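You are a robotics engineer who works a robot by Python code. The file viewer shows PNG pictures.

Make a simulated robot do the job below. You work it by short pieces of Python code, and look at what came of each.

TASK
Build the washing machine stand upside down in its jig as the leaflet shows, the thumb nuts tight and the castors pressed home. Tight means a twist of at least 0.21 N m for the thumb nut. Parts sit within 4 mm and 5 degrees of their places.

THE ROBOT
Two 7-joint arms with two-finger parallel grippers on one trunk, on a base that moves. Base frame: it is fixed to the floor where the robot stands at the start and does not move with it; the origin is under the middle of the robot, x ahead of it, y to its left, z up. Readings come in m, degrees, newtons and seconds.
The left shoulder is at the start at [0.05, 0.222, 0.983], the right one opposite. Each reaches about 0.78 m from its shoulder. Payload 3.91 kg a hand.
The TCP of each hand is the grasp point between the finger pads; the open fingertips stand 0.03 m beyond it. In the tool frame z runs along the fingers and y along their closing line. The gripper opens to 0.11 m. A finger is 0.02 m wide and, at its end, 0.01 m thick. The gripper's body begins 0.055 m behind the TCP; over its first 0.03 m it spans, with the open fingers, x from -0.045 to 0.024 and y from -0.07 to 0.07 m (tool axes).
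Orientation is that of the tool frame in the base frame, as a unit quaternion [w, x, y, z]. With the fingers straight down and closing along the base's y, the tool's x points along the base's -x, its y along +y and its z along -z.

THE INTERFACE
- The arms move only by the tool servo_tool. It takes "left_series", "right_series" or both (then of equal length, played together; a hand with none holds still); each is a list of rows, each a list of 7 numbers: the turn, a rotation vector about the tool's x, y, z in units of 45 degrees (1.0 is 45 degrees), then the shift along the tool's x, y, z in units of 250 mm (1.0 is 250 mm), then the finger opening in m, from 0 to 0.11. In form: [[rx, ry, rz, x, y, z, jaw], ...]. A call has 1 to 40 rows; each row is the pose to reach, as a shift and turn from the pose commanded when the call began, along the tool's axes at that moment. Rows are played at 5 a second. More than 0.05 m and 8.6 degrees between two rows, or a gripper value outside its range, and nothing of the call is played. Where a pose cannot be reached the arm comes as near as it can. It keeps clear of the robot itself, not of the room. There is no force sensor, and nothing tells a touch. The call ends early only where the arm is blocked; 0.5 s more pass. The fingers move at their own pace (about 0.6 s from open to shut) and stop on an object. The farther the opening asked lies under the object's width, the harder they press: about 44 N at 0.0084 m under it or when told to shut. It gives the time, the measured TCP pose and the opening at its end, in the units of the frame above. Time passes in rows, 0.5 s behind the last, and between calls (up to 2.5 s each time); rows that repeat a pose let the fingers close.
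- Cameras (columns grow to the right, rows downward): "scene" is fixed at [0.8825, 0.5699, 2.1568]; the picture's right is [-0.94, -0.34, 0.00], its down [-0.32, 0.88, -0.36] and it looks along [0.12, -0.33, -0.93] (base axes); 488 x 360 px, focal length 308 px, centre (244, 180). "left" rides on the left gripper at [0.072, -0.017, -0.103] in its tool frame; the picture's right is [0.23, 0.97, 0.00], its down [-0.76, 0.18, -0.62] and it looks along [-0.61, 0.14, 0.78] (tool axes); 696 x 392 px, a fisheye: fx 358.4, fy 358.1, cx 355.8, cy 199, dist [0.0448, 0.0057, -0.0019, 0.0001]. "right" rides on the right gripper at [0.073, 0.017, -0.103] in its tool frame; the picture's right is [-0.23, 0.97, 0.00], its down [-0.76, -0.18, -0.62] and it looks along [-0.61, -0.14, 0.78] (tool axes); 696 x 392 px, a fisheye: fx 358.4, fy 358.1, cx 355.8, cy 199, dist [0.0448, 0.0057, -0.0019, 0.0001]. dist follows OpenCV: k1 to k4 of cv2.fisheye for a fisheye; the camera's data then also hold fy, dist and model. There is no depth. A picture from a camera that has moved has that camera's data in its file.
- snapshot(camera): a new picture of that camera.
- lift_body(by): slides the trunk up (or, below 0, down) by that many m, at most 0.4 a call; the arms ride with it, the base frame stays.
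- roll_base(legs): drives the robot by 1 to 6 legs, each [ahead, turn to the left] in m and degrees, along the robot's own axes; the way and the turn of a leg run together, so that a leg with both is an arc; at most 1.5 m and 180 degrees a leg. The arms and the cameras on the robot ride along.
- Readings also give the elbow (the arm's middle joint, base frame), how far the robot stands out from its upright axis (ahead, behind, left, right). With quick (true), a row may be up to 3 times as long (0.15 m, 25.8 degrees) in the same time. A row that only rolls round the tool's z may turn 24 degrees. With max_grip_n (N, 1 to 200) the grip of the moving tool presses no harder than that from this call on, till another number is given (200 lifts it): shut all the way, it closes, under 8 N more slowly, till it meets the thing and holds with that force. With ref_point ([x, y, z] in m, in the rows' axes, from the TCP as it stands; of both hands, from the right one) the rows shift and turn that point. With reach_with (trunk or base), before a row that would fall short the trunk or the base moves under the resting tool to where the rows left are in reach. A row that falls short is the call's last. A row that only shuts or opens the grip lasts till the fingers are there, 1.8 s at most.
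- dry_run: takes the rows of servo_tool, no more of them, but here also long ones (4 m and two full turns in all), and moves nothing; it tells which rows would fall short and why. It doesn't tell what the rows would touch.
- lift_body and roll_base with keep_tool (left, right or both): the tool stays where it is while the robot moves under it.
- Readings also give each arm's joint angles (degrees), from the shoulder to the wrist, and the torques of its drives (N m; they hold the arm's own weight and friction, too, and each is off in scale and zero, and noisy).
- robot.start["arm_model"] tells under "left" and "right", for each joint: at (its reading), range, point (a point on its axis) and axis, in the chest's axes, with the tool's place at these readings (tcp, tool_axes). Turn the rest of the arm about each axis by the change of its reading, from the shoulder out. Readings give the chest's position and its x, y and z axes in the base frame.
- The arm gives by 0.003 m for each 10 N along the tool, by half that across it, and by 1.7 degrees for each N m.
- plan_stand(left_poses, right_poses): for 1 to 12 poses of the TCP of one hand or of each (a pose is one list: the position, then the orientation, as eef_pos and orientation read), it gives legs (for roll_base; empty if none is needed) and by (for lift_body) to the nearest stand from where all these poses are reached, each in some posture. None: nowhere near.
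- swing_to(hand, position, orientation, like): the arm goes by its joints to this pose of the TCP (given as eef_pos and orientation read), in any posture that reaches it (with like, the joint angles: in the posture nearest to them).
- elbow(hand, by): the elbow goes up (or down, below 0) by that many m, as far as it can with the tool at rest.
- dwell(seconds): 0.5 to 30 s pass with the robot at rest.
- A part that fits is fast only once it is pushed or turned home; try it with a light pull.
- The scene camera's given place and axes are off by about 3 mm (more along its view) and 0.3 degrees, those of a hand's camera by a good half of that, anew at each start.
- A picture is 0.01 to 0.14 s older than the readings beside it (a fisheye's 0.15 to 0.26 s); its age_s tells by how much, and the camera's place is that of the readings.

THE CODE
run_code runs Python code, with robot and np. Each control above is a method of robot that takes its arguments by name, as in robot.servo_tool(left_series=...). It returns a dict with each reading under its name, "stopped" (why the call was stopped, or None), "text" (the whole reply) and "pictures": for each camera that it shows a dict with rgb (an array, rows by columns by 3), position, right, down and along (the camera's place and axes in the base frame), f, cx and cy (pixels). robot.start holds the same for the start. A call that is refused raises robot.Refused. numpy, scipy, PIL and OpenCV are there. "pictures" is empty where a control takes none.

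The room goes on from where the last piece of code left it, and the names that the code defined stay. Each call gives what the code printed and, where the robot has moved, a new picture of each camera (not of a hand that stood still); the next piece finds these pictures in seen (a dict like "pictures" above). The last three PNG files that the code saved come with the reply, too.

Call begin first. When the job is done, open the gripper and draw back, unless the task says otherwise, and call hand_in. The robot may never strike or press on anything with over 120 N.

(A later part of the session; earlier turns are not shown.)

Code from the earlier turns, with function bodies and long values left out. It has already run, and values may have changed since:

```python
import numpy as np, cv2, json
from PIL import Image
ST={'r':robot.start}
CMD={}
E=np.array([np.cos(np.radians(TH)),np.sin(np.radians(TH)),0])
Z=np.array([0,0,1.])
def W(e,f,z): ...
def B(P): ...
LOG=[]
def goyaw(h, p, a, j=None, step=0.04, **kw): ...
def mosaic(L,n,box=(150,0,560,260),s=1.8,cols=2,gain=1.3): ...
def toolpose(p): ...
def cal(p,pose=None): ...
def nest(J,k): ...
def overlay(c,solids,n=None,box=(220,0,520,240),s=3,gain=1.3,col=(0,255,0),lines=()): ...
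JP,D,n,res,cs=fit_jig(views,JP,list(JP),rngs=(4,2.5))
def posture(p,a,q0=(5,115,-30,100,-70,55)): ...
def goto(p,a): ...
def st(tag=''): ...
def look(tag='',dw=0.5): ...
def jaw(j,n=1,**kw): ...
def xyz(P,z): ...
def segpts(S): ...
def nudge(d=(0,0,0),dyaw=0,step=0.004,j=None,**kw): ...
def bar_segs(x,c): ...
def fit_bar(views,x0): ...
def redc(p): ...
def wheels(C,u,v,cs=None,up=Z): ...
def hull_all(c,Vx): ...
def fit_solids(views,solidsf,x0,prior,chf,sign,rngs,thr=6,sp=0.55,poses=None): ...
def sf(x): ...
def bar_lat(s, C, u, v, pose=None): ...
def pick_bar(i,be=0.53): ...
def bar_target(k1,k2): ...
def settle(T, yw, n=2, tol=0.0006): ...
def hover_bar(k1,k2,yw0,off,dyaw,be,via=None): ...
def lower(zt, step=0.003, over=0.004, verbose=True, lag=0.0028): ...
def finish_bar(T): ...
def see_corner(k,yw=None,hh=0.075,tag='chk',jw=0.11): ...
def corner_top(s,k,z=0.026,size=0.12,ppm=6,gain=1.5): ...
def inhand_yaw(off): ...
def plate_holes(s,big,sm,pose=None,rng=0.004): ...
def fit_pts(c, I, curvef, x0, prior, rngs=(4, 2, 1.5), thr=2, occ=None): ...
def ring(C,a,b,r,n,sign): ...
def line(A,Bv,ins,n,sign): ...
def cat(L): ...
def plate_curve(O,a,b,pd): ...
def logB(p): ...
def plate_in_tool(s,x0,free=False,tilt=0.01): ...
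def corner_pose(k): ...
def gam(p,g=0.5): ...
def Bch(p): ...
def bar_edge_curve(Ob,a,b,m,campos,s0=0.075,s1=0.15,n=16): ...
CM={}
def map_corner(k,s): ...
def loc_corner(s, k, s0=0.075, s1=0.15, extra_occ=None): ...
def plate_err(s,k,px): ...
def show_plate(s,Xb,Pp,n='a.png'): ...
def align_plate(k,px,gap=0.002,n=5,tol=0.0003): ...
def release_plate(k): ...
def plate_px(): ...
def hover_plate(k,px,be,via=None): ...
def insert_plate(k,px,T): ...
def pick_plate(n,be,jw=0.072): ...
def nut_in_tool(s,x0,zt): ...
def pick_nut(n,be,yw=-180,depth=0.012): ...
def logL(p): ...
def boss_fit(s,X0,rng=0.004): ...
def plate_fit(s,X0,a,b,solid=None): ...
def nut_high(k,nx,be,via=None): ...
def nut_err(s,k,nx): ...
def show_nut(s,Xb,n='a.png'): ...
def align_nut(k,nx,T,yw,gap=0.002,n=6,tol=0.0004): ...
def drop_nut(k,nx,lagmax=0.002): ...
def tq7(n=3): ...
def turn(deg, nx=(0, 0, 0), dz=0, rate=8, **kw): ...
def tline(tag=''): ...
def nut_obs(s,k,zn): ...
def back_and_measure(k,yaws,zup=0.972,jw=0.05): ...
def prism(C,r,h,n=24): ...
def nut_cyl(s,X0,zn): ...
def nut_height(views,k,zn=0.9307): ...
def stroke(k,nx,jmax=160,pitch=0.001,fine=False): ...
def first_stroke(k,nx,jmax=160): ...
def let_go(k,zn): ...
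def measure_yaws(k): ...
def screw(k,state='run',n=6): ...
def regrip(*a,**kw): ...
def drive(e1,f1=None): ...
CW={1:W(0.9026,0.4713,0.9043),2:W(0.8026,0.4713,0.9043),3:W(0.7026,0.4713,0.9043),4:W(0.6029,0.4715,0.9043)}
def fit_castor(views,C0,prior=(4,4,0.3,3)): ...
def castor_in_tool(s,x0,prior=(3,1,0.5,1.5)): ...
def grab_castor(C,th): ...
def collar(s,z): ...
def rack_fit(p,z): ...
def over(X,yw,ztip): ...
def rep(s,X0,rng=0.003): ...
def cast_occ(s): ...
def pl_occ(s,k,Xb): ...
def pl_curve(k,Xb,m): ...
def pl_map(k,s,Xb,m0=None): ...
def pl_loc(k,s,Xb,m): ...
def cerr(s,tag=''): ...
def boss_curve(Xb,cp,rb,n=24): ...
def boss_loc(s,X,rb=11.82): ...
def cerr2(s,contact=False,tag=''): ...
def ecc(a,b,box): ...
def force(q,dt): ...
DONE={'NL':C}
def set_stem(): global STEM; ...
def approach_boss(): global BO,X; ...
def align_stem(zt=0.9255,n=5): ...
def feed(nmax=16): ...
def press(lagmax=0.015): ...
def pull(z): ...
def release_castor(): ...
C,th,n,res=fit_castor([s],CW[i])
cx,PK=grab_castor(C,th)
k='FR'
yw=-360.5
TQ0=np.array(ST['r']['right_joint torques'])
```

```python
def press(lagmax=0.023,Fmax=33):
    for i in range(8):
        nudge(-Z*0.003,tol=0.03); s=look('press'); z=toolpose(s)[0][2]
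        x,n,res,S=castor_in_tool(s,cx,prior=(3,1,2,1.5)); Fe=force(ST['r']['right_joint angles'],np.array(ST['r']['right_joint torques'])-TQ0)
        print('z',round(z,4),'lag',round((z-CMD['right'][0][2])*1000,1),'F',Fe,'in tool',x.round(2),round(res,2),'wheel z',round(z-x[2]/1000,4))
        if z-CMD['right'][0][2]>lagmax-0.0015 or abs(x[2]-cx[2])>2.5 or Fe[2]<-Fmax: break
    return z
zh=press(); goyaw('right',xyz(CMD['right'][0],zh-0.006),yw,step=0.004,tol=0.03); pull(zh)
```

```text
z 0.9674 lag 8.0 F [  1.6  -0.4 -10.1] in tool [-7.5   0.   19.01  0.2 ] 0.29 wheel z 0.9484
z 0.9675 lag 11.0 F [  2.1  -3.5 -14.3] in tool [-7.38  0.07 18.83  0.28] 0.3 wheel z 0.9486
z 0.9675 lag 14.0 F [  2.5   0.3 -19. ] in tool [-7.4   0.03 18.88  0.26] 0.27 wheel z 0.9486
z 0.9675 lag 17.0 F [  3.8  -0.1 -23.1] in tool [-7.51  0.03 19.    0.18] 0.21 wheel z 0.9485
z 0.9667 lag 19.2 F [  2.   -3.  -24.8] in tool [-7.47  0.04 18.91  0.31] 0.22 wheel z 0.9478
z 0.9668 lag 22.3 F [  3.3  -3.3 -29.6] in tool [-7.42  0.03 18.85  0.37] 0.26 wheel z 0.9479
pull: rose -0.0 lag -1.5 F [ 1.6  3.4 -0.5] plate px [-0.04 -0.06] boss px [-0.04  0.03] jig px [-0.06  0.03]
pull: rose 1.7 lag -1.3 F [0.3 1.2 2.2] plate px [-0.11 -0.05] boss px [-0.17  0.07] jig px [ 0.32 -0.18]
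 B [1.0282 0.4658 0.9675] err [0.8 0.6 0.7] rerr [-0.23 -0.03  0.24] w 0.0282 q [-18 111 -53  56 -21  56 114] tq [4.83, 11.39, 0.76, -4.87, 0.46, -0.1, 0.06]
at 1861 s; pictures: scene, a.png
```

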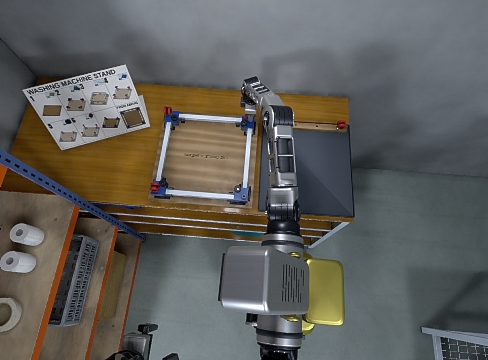

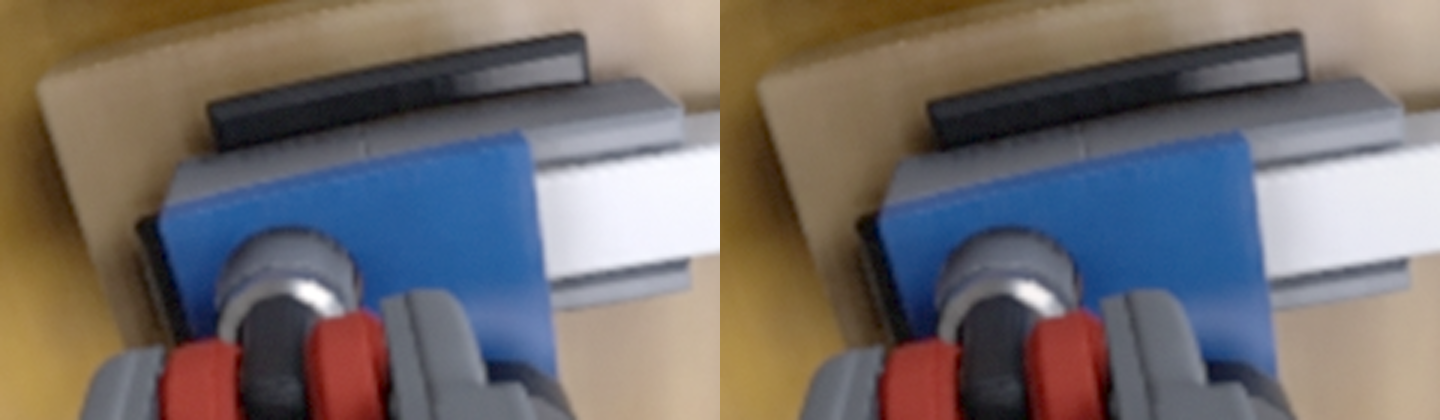

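```python
def pull(z):
    goyaw('right',xyz(CMD['right'][0],z),yw,step=0.003,tol=0.03); P=[look('pull')]; z0=toolpose(P[0])[0][2]
    for i in range(4):
        nudge(Z*0.0015); s=look('pull'); P.append(s); z1=toolpose(s)[0][2]; jp=ecc(P[0],s,(262,20,300,55))
        print('pull: rose',round((z1-z0)*1000,1),'lag',round((z1-CMD['right'][0][2])*1000,1),'F',force(ST['r']['right_joint angles'],np.array(ST['r']['right_joint torques'])-TQ0),'plate px',ecc(P[0],s,(400,50,450,95)),'boss px',ecc(P[0],s,(328,80,380,100)),'jig px',jp)
        if jp is not None and jp[1]<-0.9 and z1-z0>0.001: break
    goyaw('right',xyz(CMD['right'][0],z-0.004),yw,step=0.002); goyaw('right',xyz(CMD['right'][0],z),yw,step=0.002); st()
    mosaic([gam(p,0.6) for p in (P[0],P[-1])],'a.png',box=(260,10,500,150),s=3,gain=1,cols=2)
zh=0.9674; pull(zh)
```

```text
pull: rose -0.0 lag -1.5 F [ 0.3  3.  -0. ] plate px [-0.01 -0.02] boss px [-0.1  0. ] jig px [ 0.01 -0.05]
pull: rose 0.2 lag -2.8 F [0.5 3.7 1.2] plate px [-0.03 -0.01] boss px [-0.08 -0.  ] jig px [ 0.25 -0.09]
pull: rose 2.6 lag -1.9 F [0.4 2.3 2.8] plate px [-0.08 -0.12] boss px [-0.18  0.02] jig px [ 1.22 -0.42]
pull: rose 3.3 lag -2.7 F [0.2 5.3 3.9] plate px [-0.11 -0.18] boss px [-0.17  0.06] jig px [ 2.38 -0.76]
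 B [1.0296 0.4664 0.9671] err [ 2.2  1.2 -0.3] rerr [-0.23 -0.03  0.01] w 0.0282 q [-18 111 -53  56 -21  56 114] tq [4.87, 10.81, 0.92, -3.71, 0.62, 0.02, 0.06]
at 1867 s; pictures: scene, a.png
```

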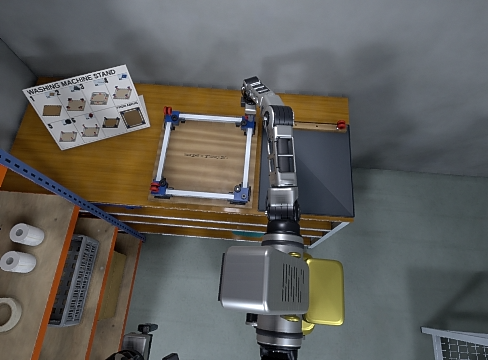

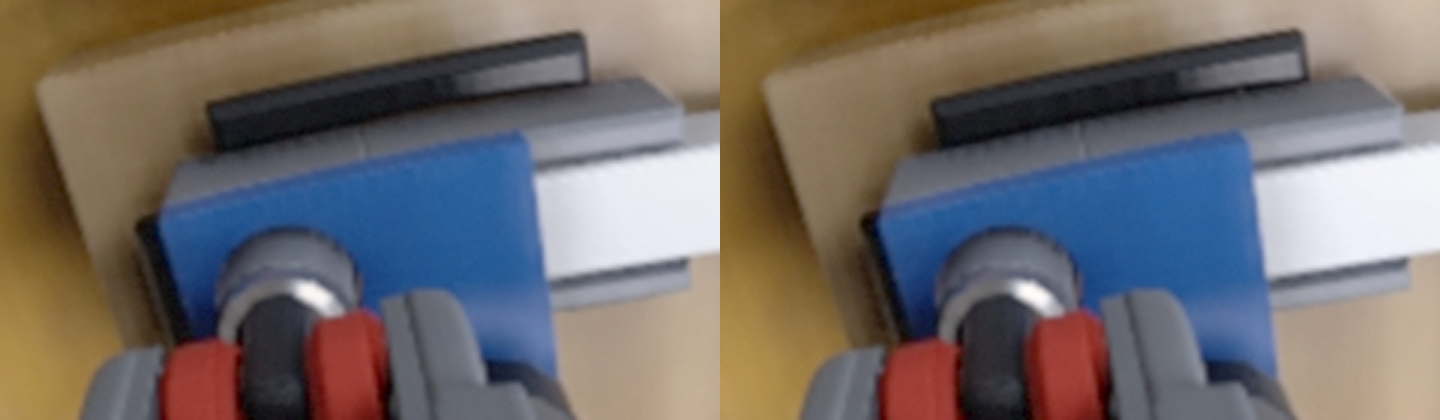

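```python
release_castor()
goyaw('right',W(1.0,0.41,1.07),-280)
goto(W(0.93,0.40,1.07),-200)
drive(0.66)
i=4
goto(xyz(CW[i]+E*0.008,1.02),-180); jaw(0.046); goyaw('right',xyz(CW[i]+E*0.008,0.967),-180,step=0.02); s=look(); C,th,n,res=fit_castor([s],CW[i]); print(B(C).round(4),th,n,res); st()
```

```text
B [1.0272 0.4646 0.9662] err [-0.2 -0.5 -1.2] rerr [0.34 0.05 0.01] w 0.0456 q [-18 111 -53  55 -21  57 114] tq [4.56, 11.67, 0.84, -5.31, 0.15, -0.04, -0.02]
FR [1.035  0.4656 0.9482] [-0.46  0.48 -0.23  0.14] [43, 46, 47] 0.3181030129385844
base [ 0.656 -0.276 14.9  ]
[0.6026 0.4718 0.9048] 0.47915137031528365 [47] 0.34345833731735026
 B [0.6088 0.4705 0.9687] err [-2.1 -1.   1.7] rerr [ 0.1   0.13 -0.02] w 0.0456 q [   6  110 -111   56   17   56 -108] tq [-2.24, 12.62, -1.09, -5.4, 0.15, -0.05, -0.05]
at 1885 s; pictures: scene, right, left, a.png
```

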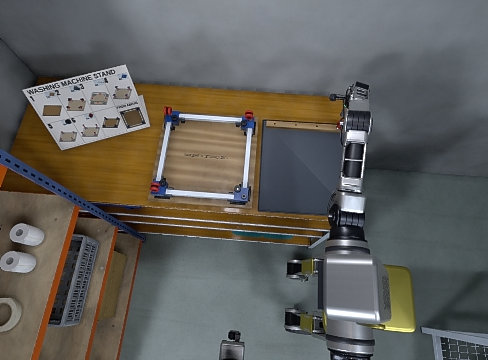

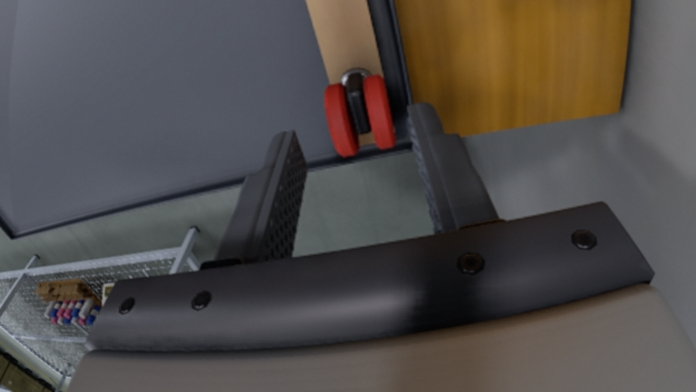

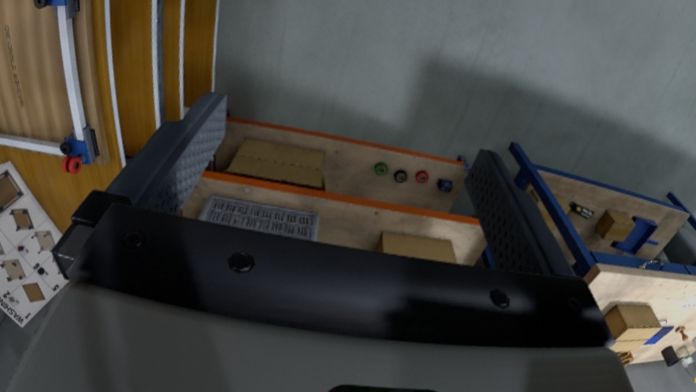

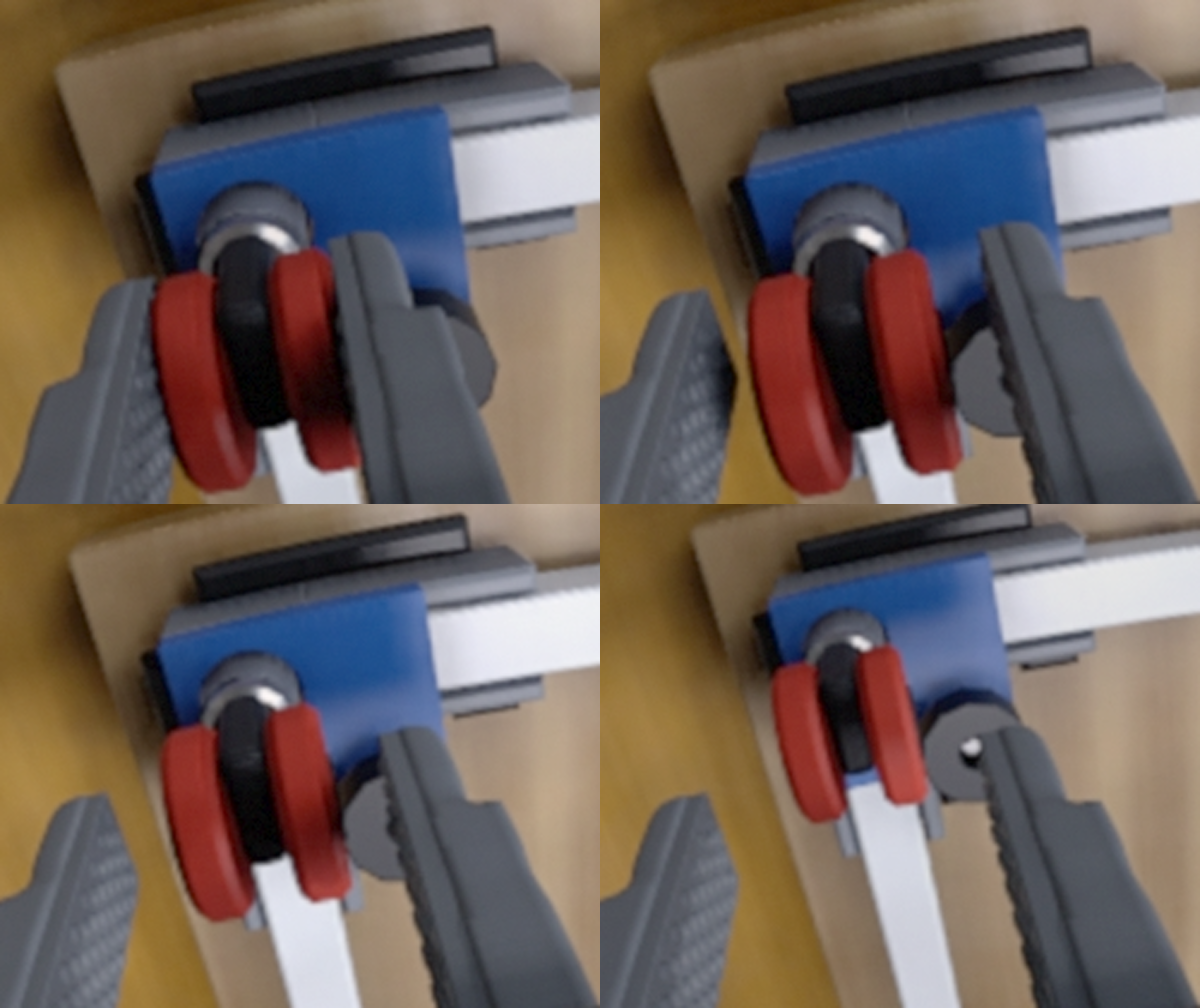

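```python
cx,PK=grab_castor(C,th)
```

```text
d [ -1.8  -0.9 -11.3] 0.4 [45] 0.29
 d [ 0.1 -0.5  0.1] 0.54 [45] 0.25
 d [ 0.2 -0.6 -0.1] 0.55 [45] 0.38
 d [ 0.4  0.3 -0.1] 0.51 [45] 0.28
 B [0.6094 0.471  0.9233] err [-0.2 -0.   0.7] rerr [0.   0.   0.07] w 0.0284 q [   9  104 -115   52   19   54 -109] tq [-2.07, 12.2, -1.38, -5.08, 0.22, 0.01, -0.09]
 B [0.6093 0.4715 0.9325] err [-0.2  0.5 -0.1] rerr [-0.13  0.1   0.07] w 0.0284 q [   8  106 -114   53   18   54 -109] tq [-1.67, 12.29, -1.4, -4.39, 0.1, 0.3, -0.08]
 B [0.6103 0.471  0.9421] err [ 0.8 -0.1 -0.5] rerr [0.11 0.02 0.07] w 0.0284 q [   8  107 -113   54   18   55 -109] tq [-1.45, 12.57, -1.52, -5.17, 0.28, 0.05, -0.12]
 B [0.6107 0.471  0.9518] err [ 1.2 -0.1 -0.8] rerr [0.11 0.02 0.07] w 0.0284 q [   8  108 -112   54   17   56 -108] tq [-2.02, 12.48, -1.32, -5.58, 0.16, 0.1, -0.05]
 B [0.6084 0.4708 0.9997] err [-1.1 -0.2 -0.3] rerr [0.11 0.02 0.07] w 0.0284 q [   4  114 -110   57   17   60 -109] tq [-1.42, 11.94, -1.46, -5.58, 0.19, -0.12, -0.07]
in tool [-6.5  -0.32 18.81 -0.43] [24] 0.14
in tool [-6.47 -0.3  18.81 -0.37] [24] 0.22
at 1897 s; pictures: scene, right, b.png
```

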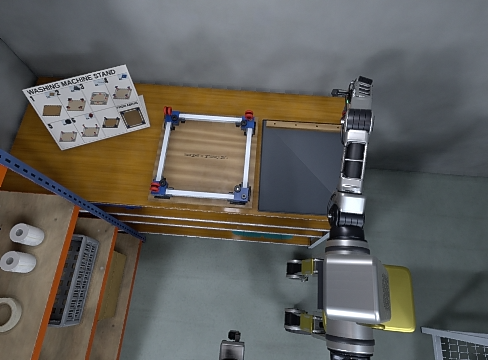

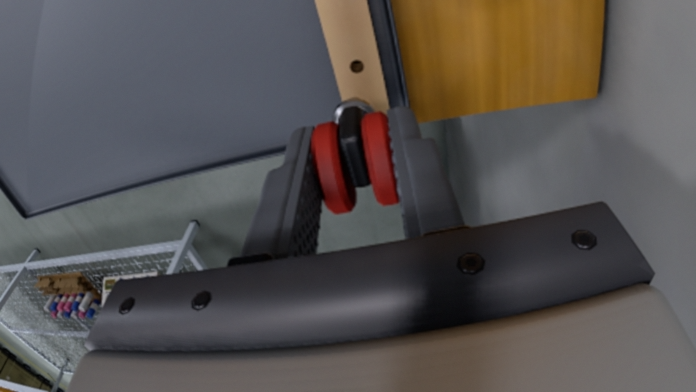

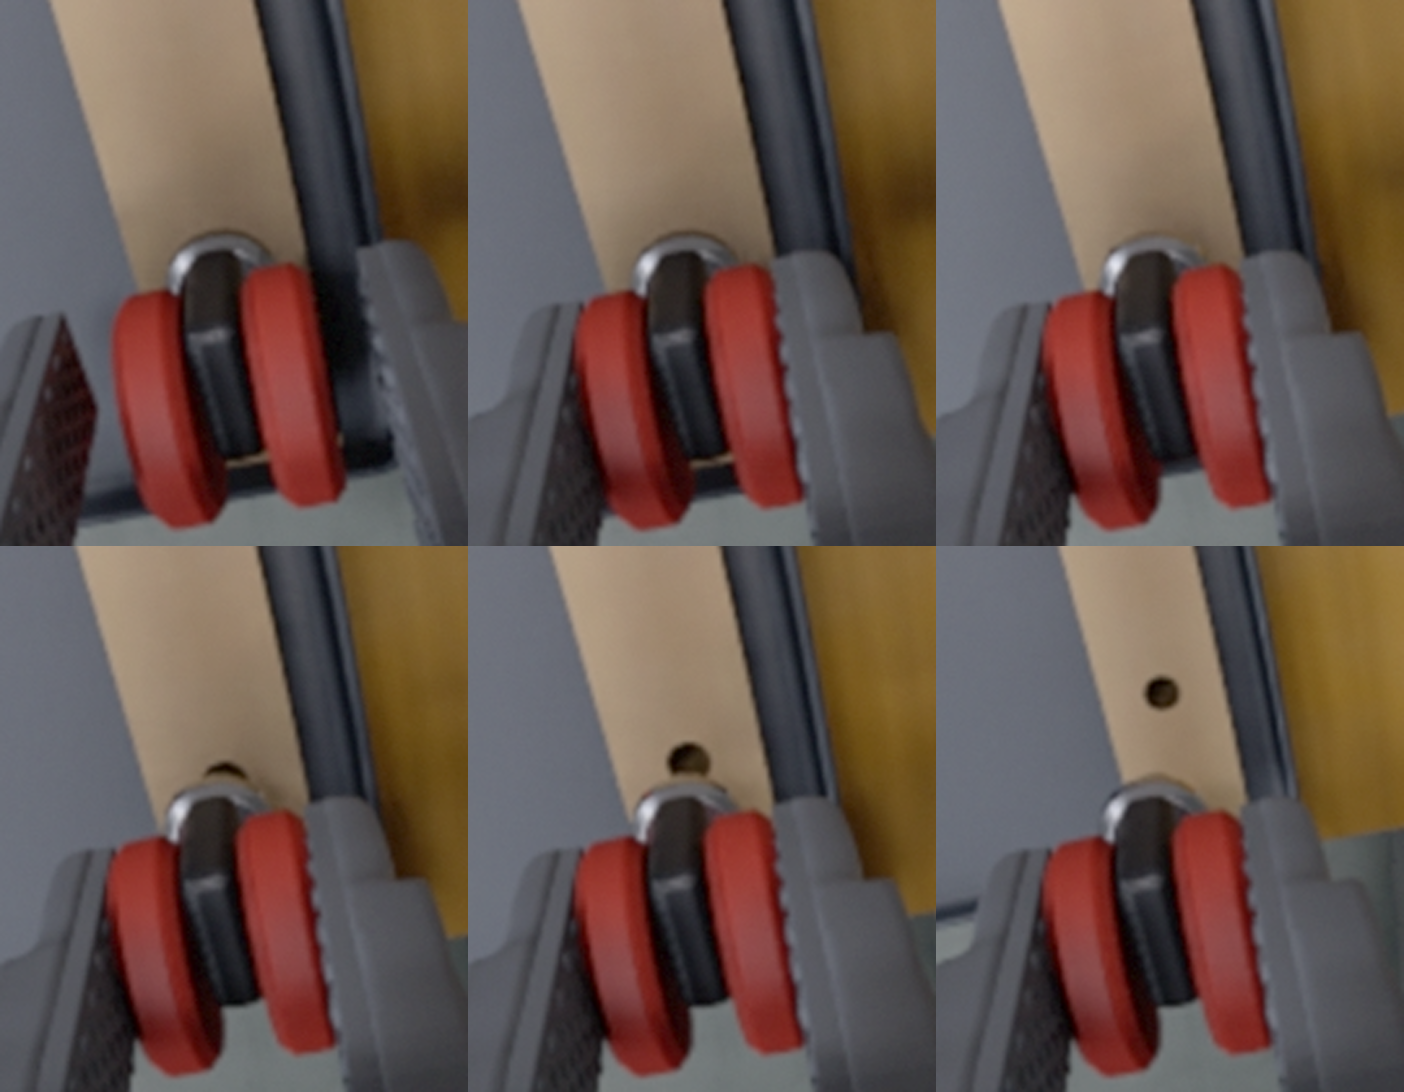

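```python
set_stem(); k='NR'; yw=-90.5
goyaw('right',xyz(CMD['right'][0],1.07),-180,step=0.03)
goto(W(0.85,0.33,1.07),-180)
drive(0.73)
print(posture(over(CM[k][0],yw,1.0),yw), posture(over(CM[k][0],yw,0.90),yw))
goto(W(1.0,0.18,1.07),-130)
goto(over(CM[k][0],yw,1.0),yw); st()
X,BO=approach_boss()
```

```text
base [ 0.733 -0.272 14.9  ]
(np.float64(0.0034883817539284037), array([  1.89374659, 113.5435929 ,  -5.83551616, 127.6923221 ,
       -73.0436632 ,  73.03866545, -57.08342637])) (np.float64(0.00791482155098899), array([-20.86796184, 106.06171657,  -0.92061989, 126.86704844,
       -91.00200736,  63.15389023, -50.66142459]))
 B [1.0298 0.0877 1.0634] err [-0.6 -0.1  1. ] rerr [-0.23 -0.12  0.03] w 0.0284 q [  2 113  -6 128 -74  73 -56] tq [6.93, 5.87, 3.68, -1.3, 0.12, -0.13, -0.1]
hole [1.0317 0.0863 0.9223] 7.3 hole-boss (tool) [ 0.06 -0.5   0.  ] 24 0.08 d [  1.42  -1.07 -52.94]
hole [1.0316 0.086  0.9223] 7.0 hole-boss (tool) [-0.01 -0.49  0.  ] 24 0.11 d [  0.65  -1.33 -35.2 ]
hole [1.0312 0.0853 0.9223] 6.4 hole-boss (tool) [ 0.16 -0.51  0.  ] 24 0.07 d [  2.01  -1.32 -21.9 ]
 B [1.0291 0.0877 1.0068] err [-1.3 -0.1  0.4] rerr [-0.14 -0.18  0.03] w 0.0284 q [ -8 109  -6 128 -84  67 -53] tq [7.37, 6.45, 3.9, -0.46, 0.18, -0.07, -0.08]
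at 1911 s; pictures: scene, right, left, a.png
```

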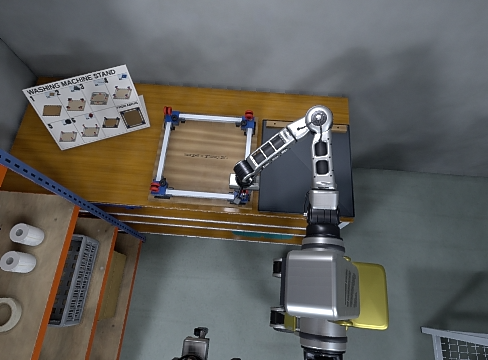

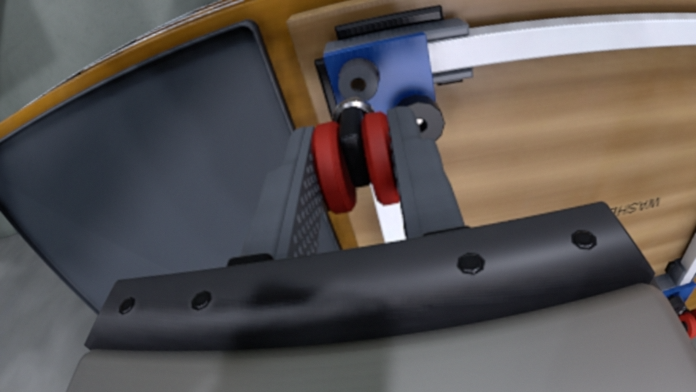

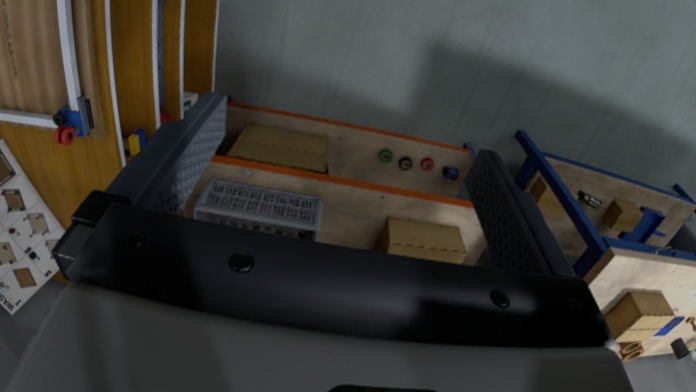

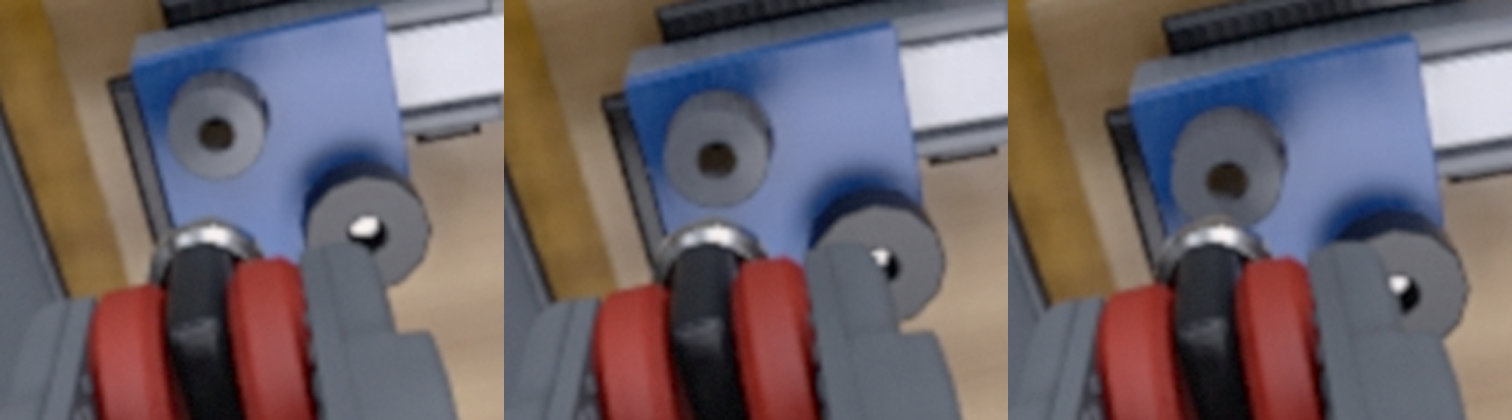

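```python
align_stem(); TQ0=np.array(ST['r']['right_joint torques']); dp=feed()
```

```text
hole [1.0319 0.0853 0.9223] 24 0.1 d [ 0.35 -0.94 -9.23] zcmd 0.9944 z 0.994
  direct hole [1.0318 0.0853 0.9223] 5.8
 hole [1.0325 0.0859 0.9223] 24 0.13 d [-0.32  0.27 -2.19] zcmd 0.9879 z 0.9869
depth -1.0 hole [1.0326 0.0861 0.9223] 24 0.08 d [ 0.72  0.34 -1.02] zcmd 0.9864 z 0.9857
depth 2.3 hole [1.032  0.0855 0.9223] 24 0.03 d [ 0.24 -0.3   2.33] zcmd 0.9849 z 0.9824
depth 3.2 hole [1.0318 0.0853 0.9223] 24 0.1 d [ 0.2  -0.15  3.19] zcmd 0.9834 z 0.9815
depth 3.9 hole [1.0319 0.0858 0.9223] 24 0.11 d [0.07 0.01 3.88] zcmd 0.9819 z 0.9809
depth 6.0 hole [1.0318 0.0851 0.9223] 24 0.08 d [ 0.21 -0.34  6.05] zcmd 0.9804 z 0.9787
depth 8.1 hole [1.0315 0.0853 0.9223] 24 0.08 d [ 0.22 -0.09  8.08] zcmd 0.9774 z 0.9766
depth 11.2 hole [1.0325 0.0856 0.9223] 24 0.13 d [ 0.28 -0.24 11.22] zcmd 0.9744 z 0.9735
depth 13.2 hole [1.0317 0.0863 0.9223] 23 0.08 d [ 0.2   0.02 13.23] zcmd 0.9714 z 0.9715
depth 16.8 hole [1.0322 0.0859 0.9223] 22 0.09 d [ 0.28 -0.29 16.77] zcmd 0.9684 z 0.968
depth 16.5 hole [1.0324 0.0859 0.9223] 21 0.1 d [-0.23  0.05 16.47] zcmd 0.9654 z 0.9683
depth 16.5 hole [1.0324 0.0858 0.9223] 21 0.12 d [-0.24  0.03 16.53] zcmd 0.9624 z 0.9682
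 B [1.0325 0.0858 0.9687] err [ 1.  -0.7  6.3] rerr [-0.09  0.07 -0.06] w 0.0284 q [-22 107   0 127 -90  63 -50] tq [4.25, 3.93, 1.75, 2.45, 0.71, -1.12, -0.08]
at 1925 s; pictures: scene, right, a.png, b.png
```

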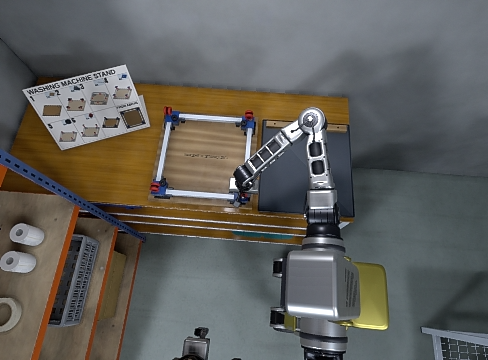

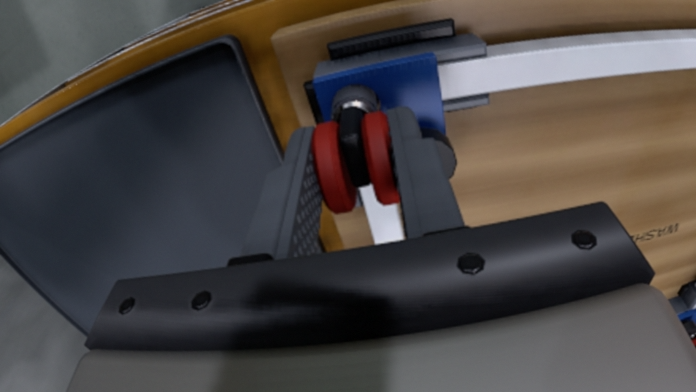

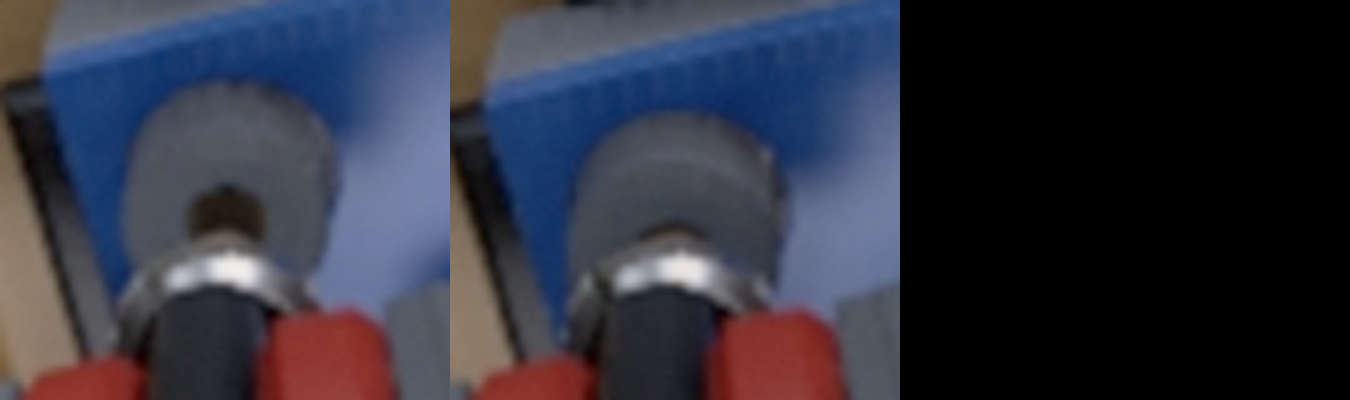

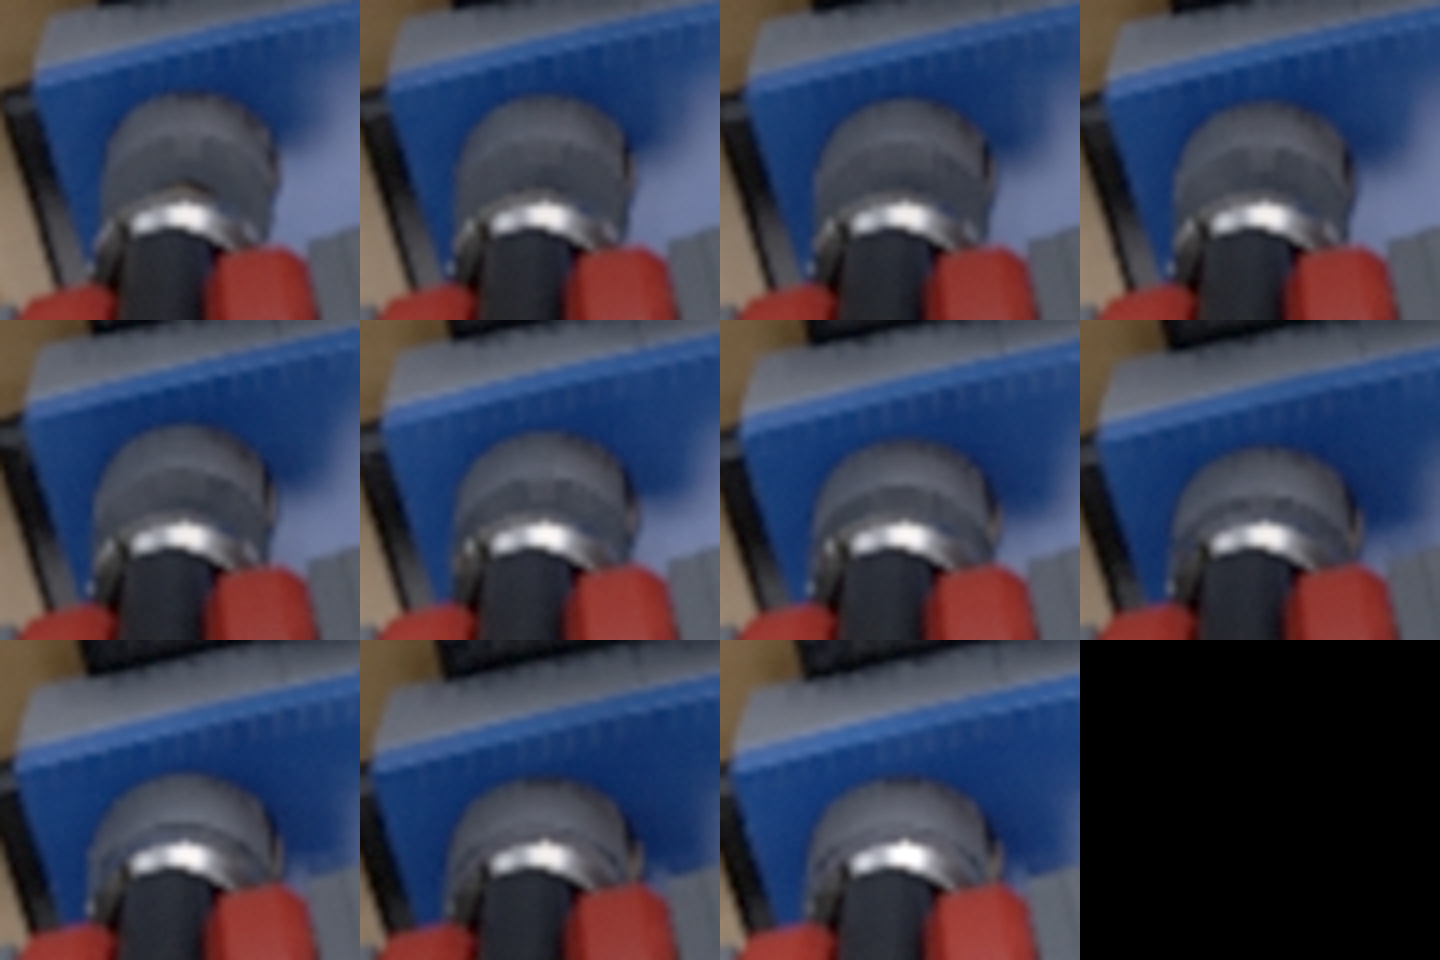

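```python
zh=press(lagmax=0.018); goyaw('right',xyz(CMD['right'][0],zh-0.006),yw,step=0.004,tol=0.03); pull(zh)
```

```text
z 0.9682 lag 8.7 F [  3.1  -9.7 -24. ] in tool [-6.29 -0.04 18.7  -0.12] 0.15 wheel z 0.9495
z 0.9678 lag 11.4 F [  4.5 -11.8 -29.6] in tool [-6.25 -0.05 18.7  -0.08] 0.15 wheel z 0.9491
z 0.9678 lag 14.4 F [  6.5 -10.2 -36.7] in tool [-6.2  -0.02 18.62 -0.06] 0.14 wheel z 0.9491
pull: rose 0.0 lag -2.0 F [ 0.8 -1.1  0.6] plate px [ 0.02 -0.06] boss px [ 0.11 -0.14] jig px [-0.01 -0.03]
pull: rose 1.2 lag -2.4 F [-1.8 -0.6  5.6] plate px [ 0.01 -0.05] boss px [ 0.27 -0.21] jig px [ 0.37 -0.61]
pull: rose 2.1 lag -2.9 F [-1.  -1.2  5.7] plate px [ 0.03 -0.13] boss px [ 0.18 -0.25] jig px [ 0.89 -1.17]
 B [1.0298 0.087  0.9679] err [-1.8  0.5  0.1] rerr [-0.09  0.07 -0.06] w 0.0284 q [-21 107   0 127 -91  63 -50] tq [8.44, 5.84, 3.66, 0.73, 0.3, 0.41, -0.18]
at 1934 s; pictures: scene, a.png
```

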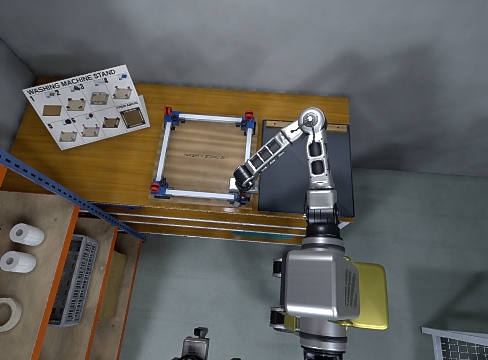

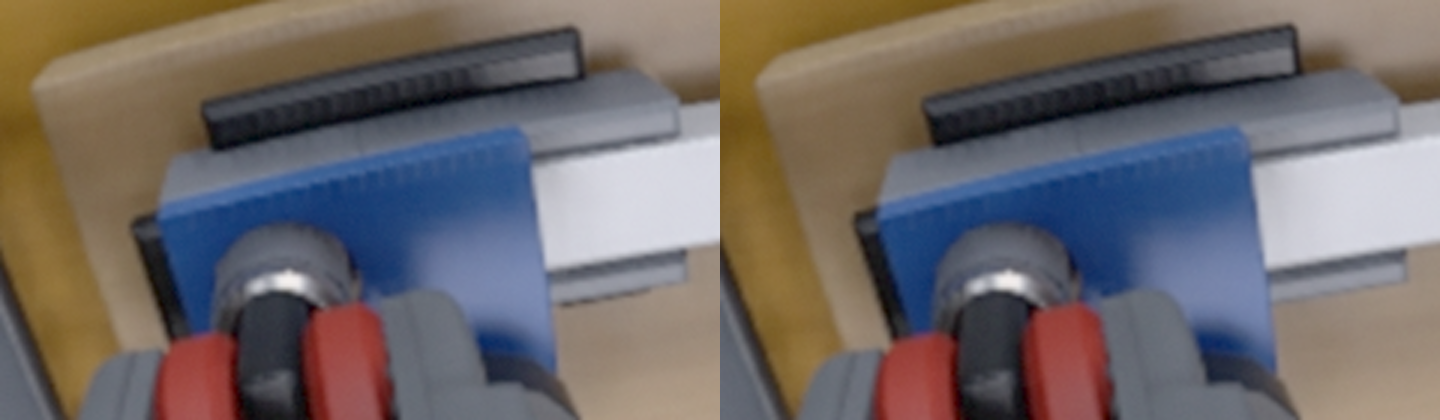

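```python
release_castor()
for kk in DONE: print(kk,B(DONE[kk]).round(4))
```

```text
B [1.0313 0.0862 0.9672] err [-0.3 -0.3 -0.6] rerr [-0.09  0.07 -0.06] w 0.0455 q [-20 107  -1 127 -91  63 -50] tq [7.53, 5.9, 3.71, 0.34, 0.17, -0.03, -0.06]
NR [1.0321 0.0932 0.9481] [ 0.58 -0.63 -0.28  0.09] [44, 45, 49] 0.30424767306908285
NL [1.4023 0.0898 0.9481]
FL [1.408  0.4616 0.9479]
FR [1.035  0.4656 0.9482]
NR [1.0321 0.0932 0.9481]
at 1940 s; pictures: scene, right, a.png
```

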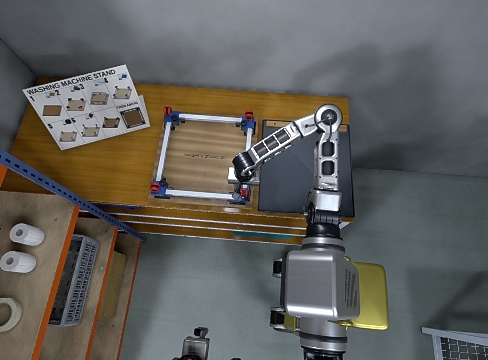

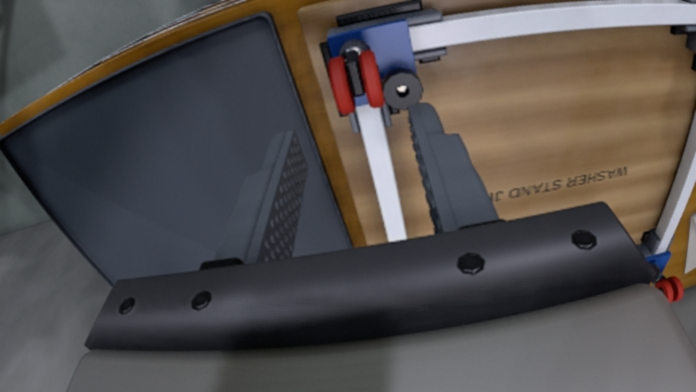

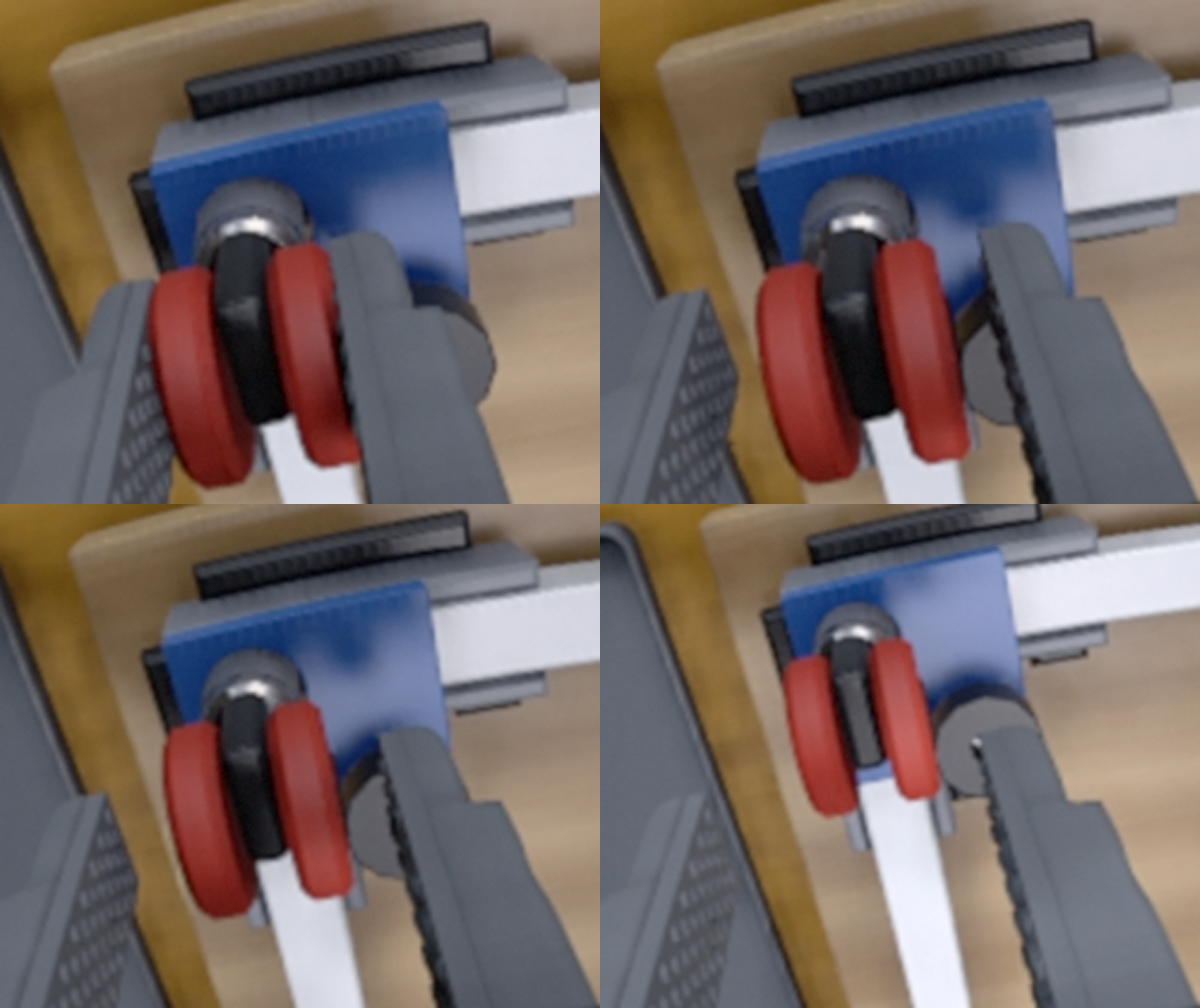

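```python
ims=[]
for kk,tag in (('NL','c1'),('FL','cFL'),('FR','cFR'),('NR','cNR')):
    L=[s for s in LOG if s['tag']==tag and np.linalg.norm((s['tcp'][0]-CM[kk][0])[:2])<0.01][:2]
    for s in L:
        Xb,sc=boss_fit(s,CM[kk][0]); m,n,res=pl_map(kk,s,Xb); print(kk,'boss-nest',(B(Xb-nest(JP,kk)[0])*1000).round(1)[:2],'plate',m.round(2),n,round(res,2))
    ims.append(overlay(cal(s),[],box=(290,10,490,150),s=3.6,gain=1.6,lines=list(pl_curve(kk,Xb,m)[0])))
Image.fromarray(np.vstack([np.hstack(ims[:2]),np.hstack(ims[2:])])).save('a.png')
import os; print(sorted(os.listdir('.')))
```

```text
NL boss-nest [0.4 0.5] plate [ 0.26 -0.15 -0.06 -0.27  2.91] 49 0.13
NL boss-nest [0.5 1. ] plate [ 0.24 -0.08 -0.08 -0.15  2.86] 47 0.14
FL boss-nest [ 0.8 -0.6] plate [ 0.05  0.16 -1.29  0.   -0.32] 49 0.16
FL boss-nest [0.5 0.3] plate [ 0.09  0.19 -1.33  0.   -0.26] 47 0.17
FR boss-nest [ 0.4 -0.2] plate [-1.7  -0.    0.26  0.27 -0.07] 49 0.14
FR boss-nest [-0.2 -1.4] plate [-2.06  0.    0.28  0.48  0.03] 46 0.18
NR boss-nest [ 0.9 -0. ] plate [ 0.58  0.58 -1.63  0.    0.45] 51 0.13
NR boss-nest [ 0.8 -0.3] plate [ 0.63  0.52 -1.74  0.    0.4 ] 48 0.1
['.link', '.mark', '.new', '.shown', 'a.png', 'b.png', 'c.png', 'now.json', 'pics', 'printed.txt']
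at 1940 s; pictures: a.png
```

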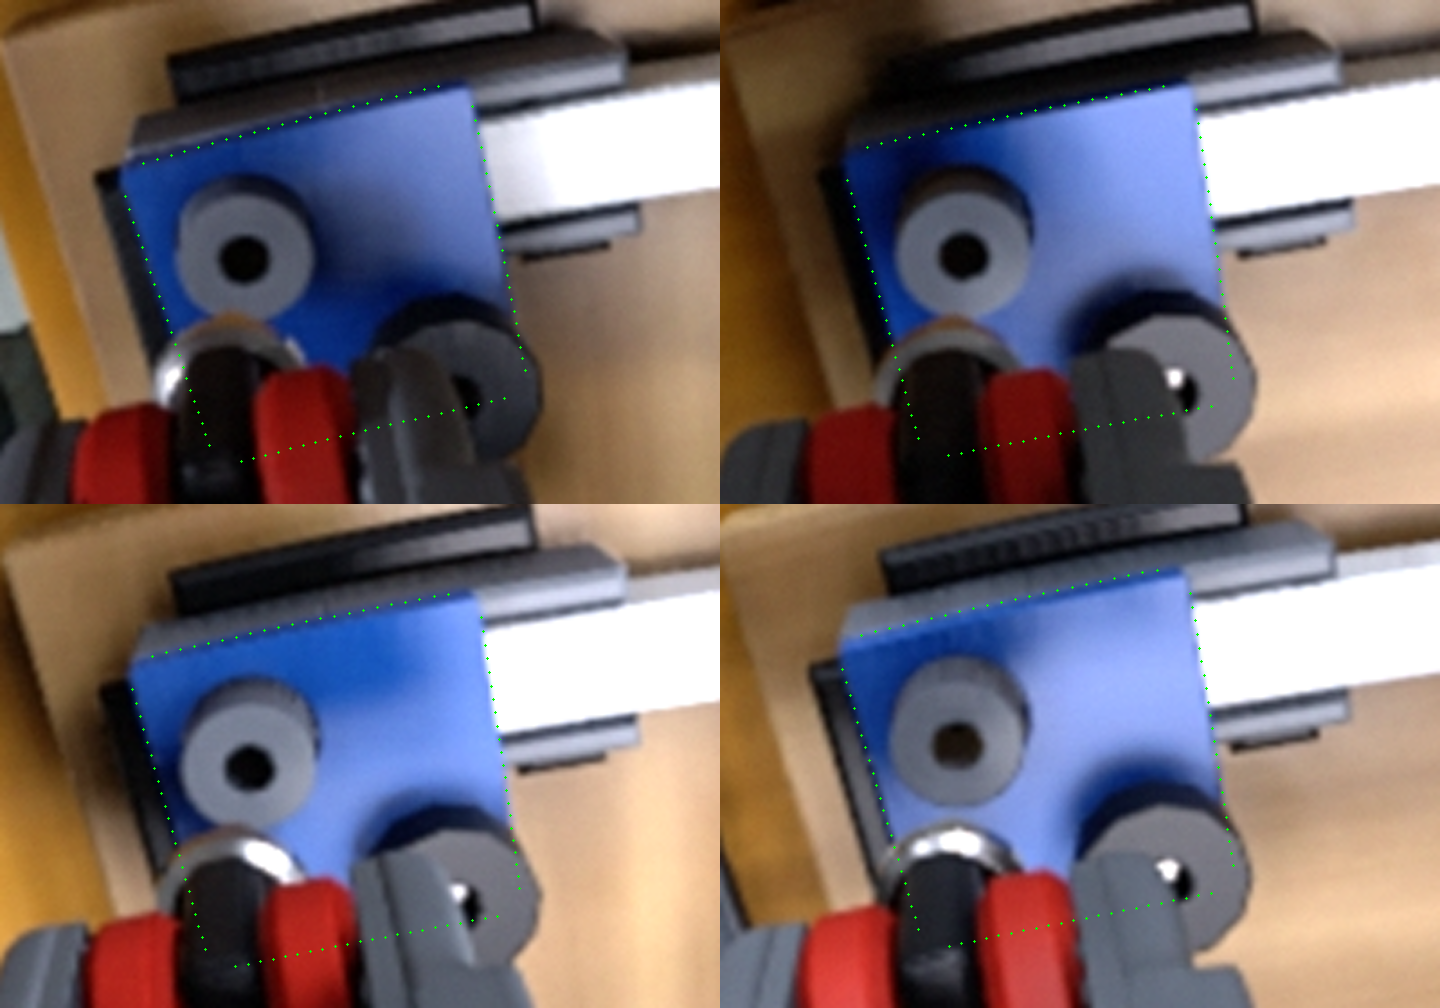

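```python
jaw(0.11)
goto(W(1.0,0.2,1.12),-130)
drive(0.92)
OV=[]
for p,a in ((W(1.22,0.20,1.13),-90),(W(1.22,0.36,1.13),-270)):
    print(posture(p,a))
goto(W(1.22,0.22,1.15),-180); st()
goyaw('right',W(1.16,0.28,1.15),-180); OV.append(look('ov'))
Image.fromarray(np.clip(cv2.resize(OV[0]['rgb'],None,fx=2,fy=2,interpolation=cv2.INTER_CUBIC)*1.2,0,255).astype(np.uint8)).save('a.png')
```

```text
base [ 0.913 -0.272 14.6  ]
(np.float64(0.0021360849786744673), array([ 13.61474716, 121.98941248, -18.712157  , 107.79898201,
       -60.86036499,  78.64927199, -85.3185793 ]))
(np.float64(0.0018438218531723392), array([  0.14110644, 117.92256419, -19.77710607,  71.75716191,
       -57.15002347,  82.23497465,  63.44292902]))
 B [1.2212 0.2212 1.1511] err [1.2 1.2 1.1] rerr [-0.26  0.19 -0.26] w 0.1097 q [ 14 123 -18 103 -60  82   0] tq [6.31, 7.92, 3.67, -2.92, 0.11, -0.2, -0.09]
at 1948 s; pictures: scene, right, left, a.png
```

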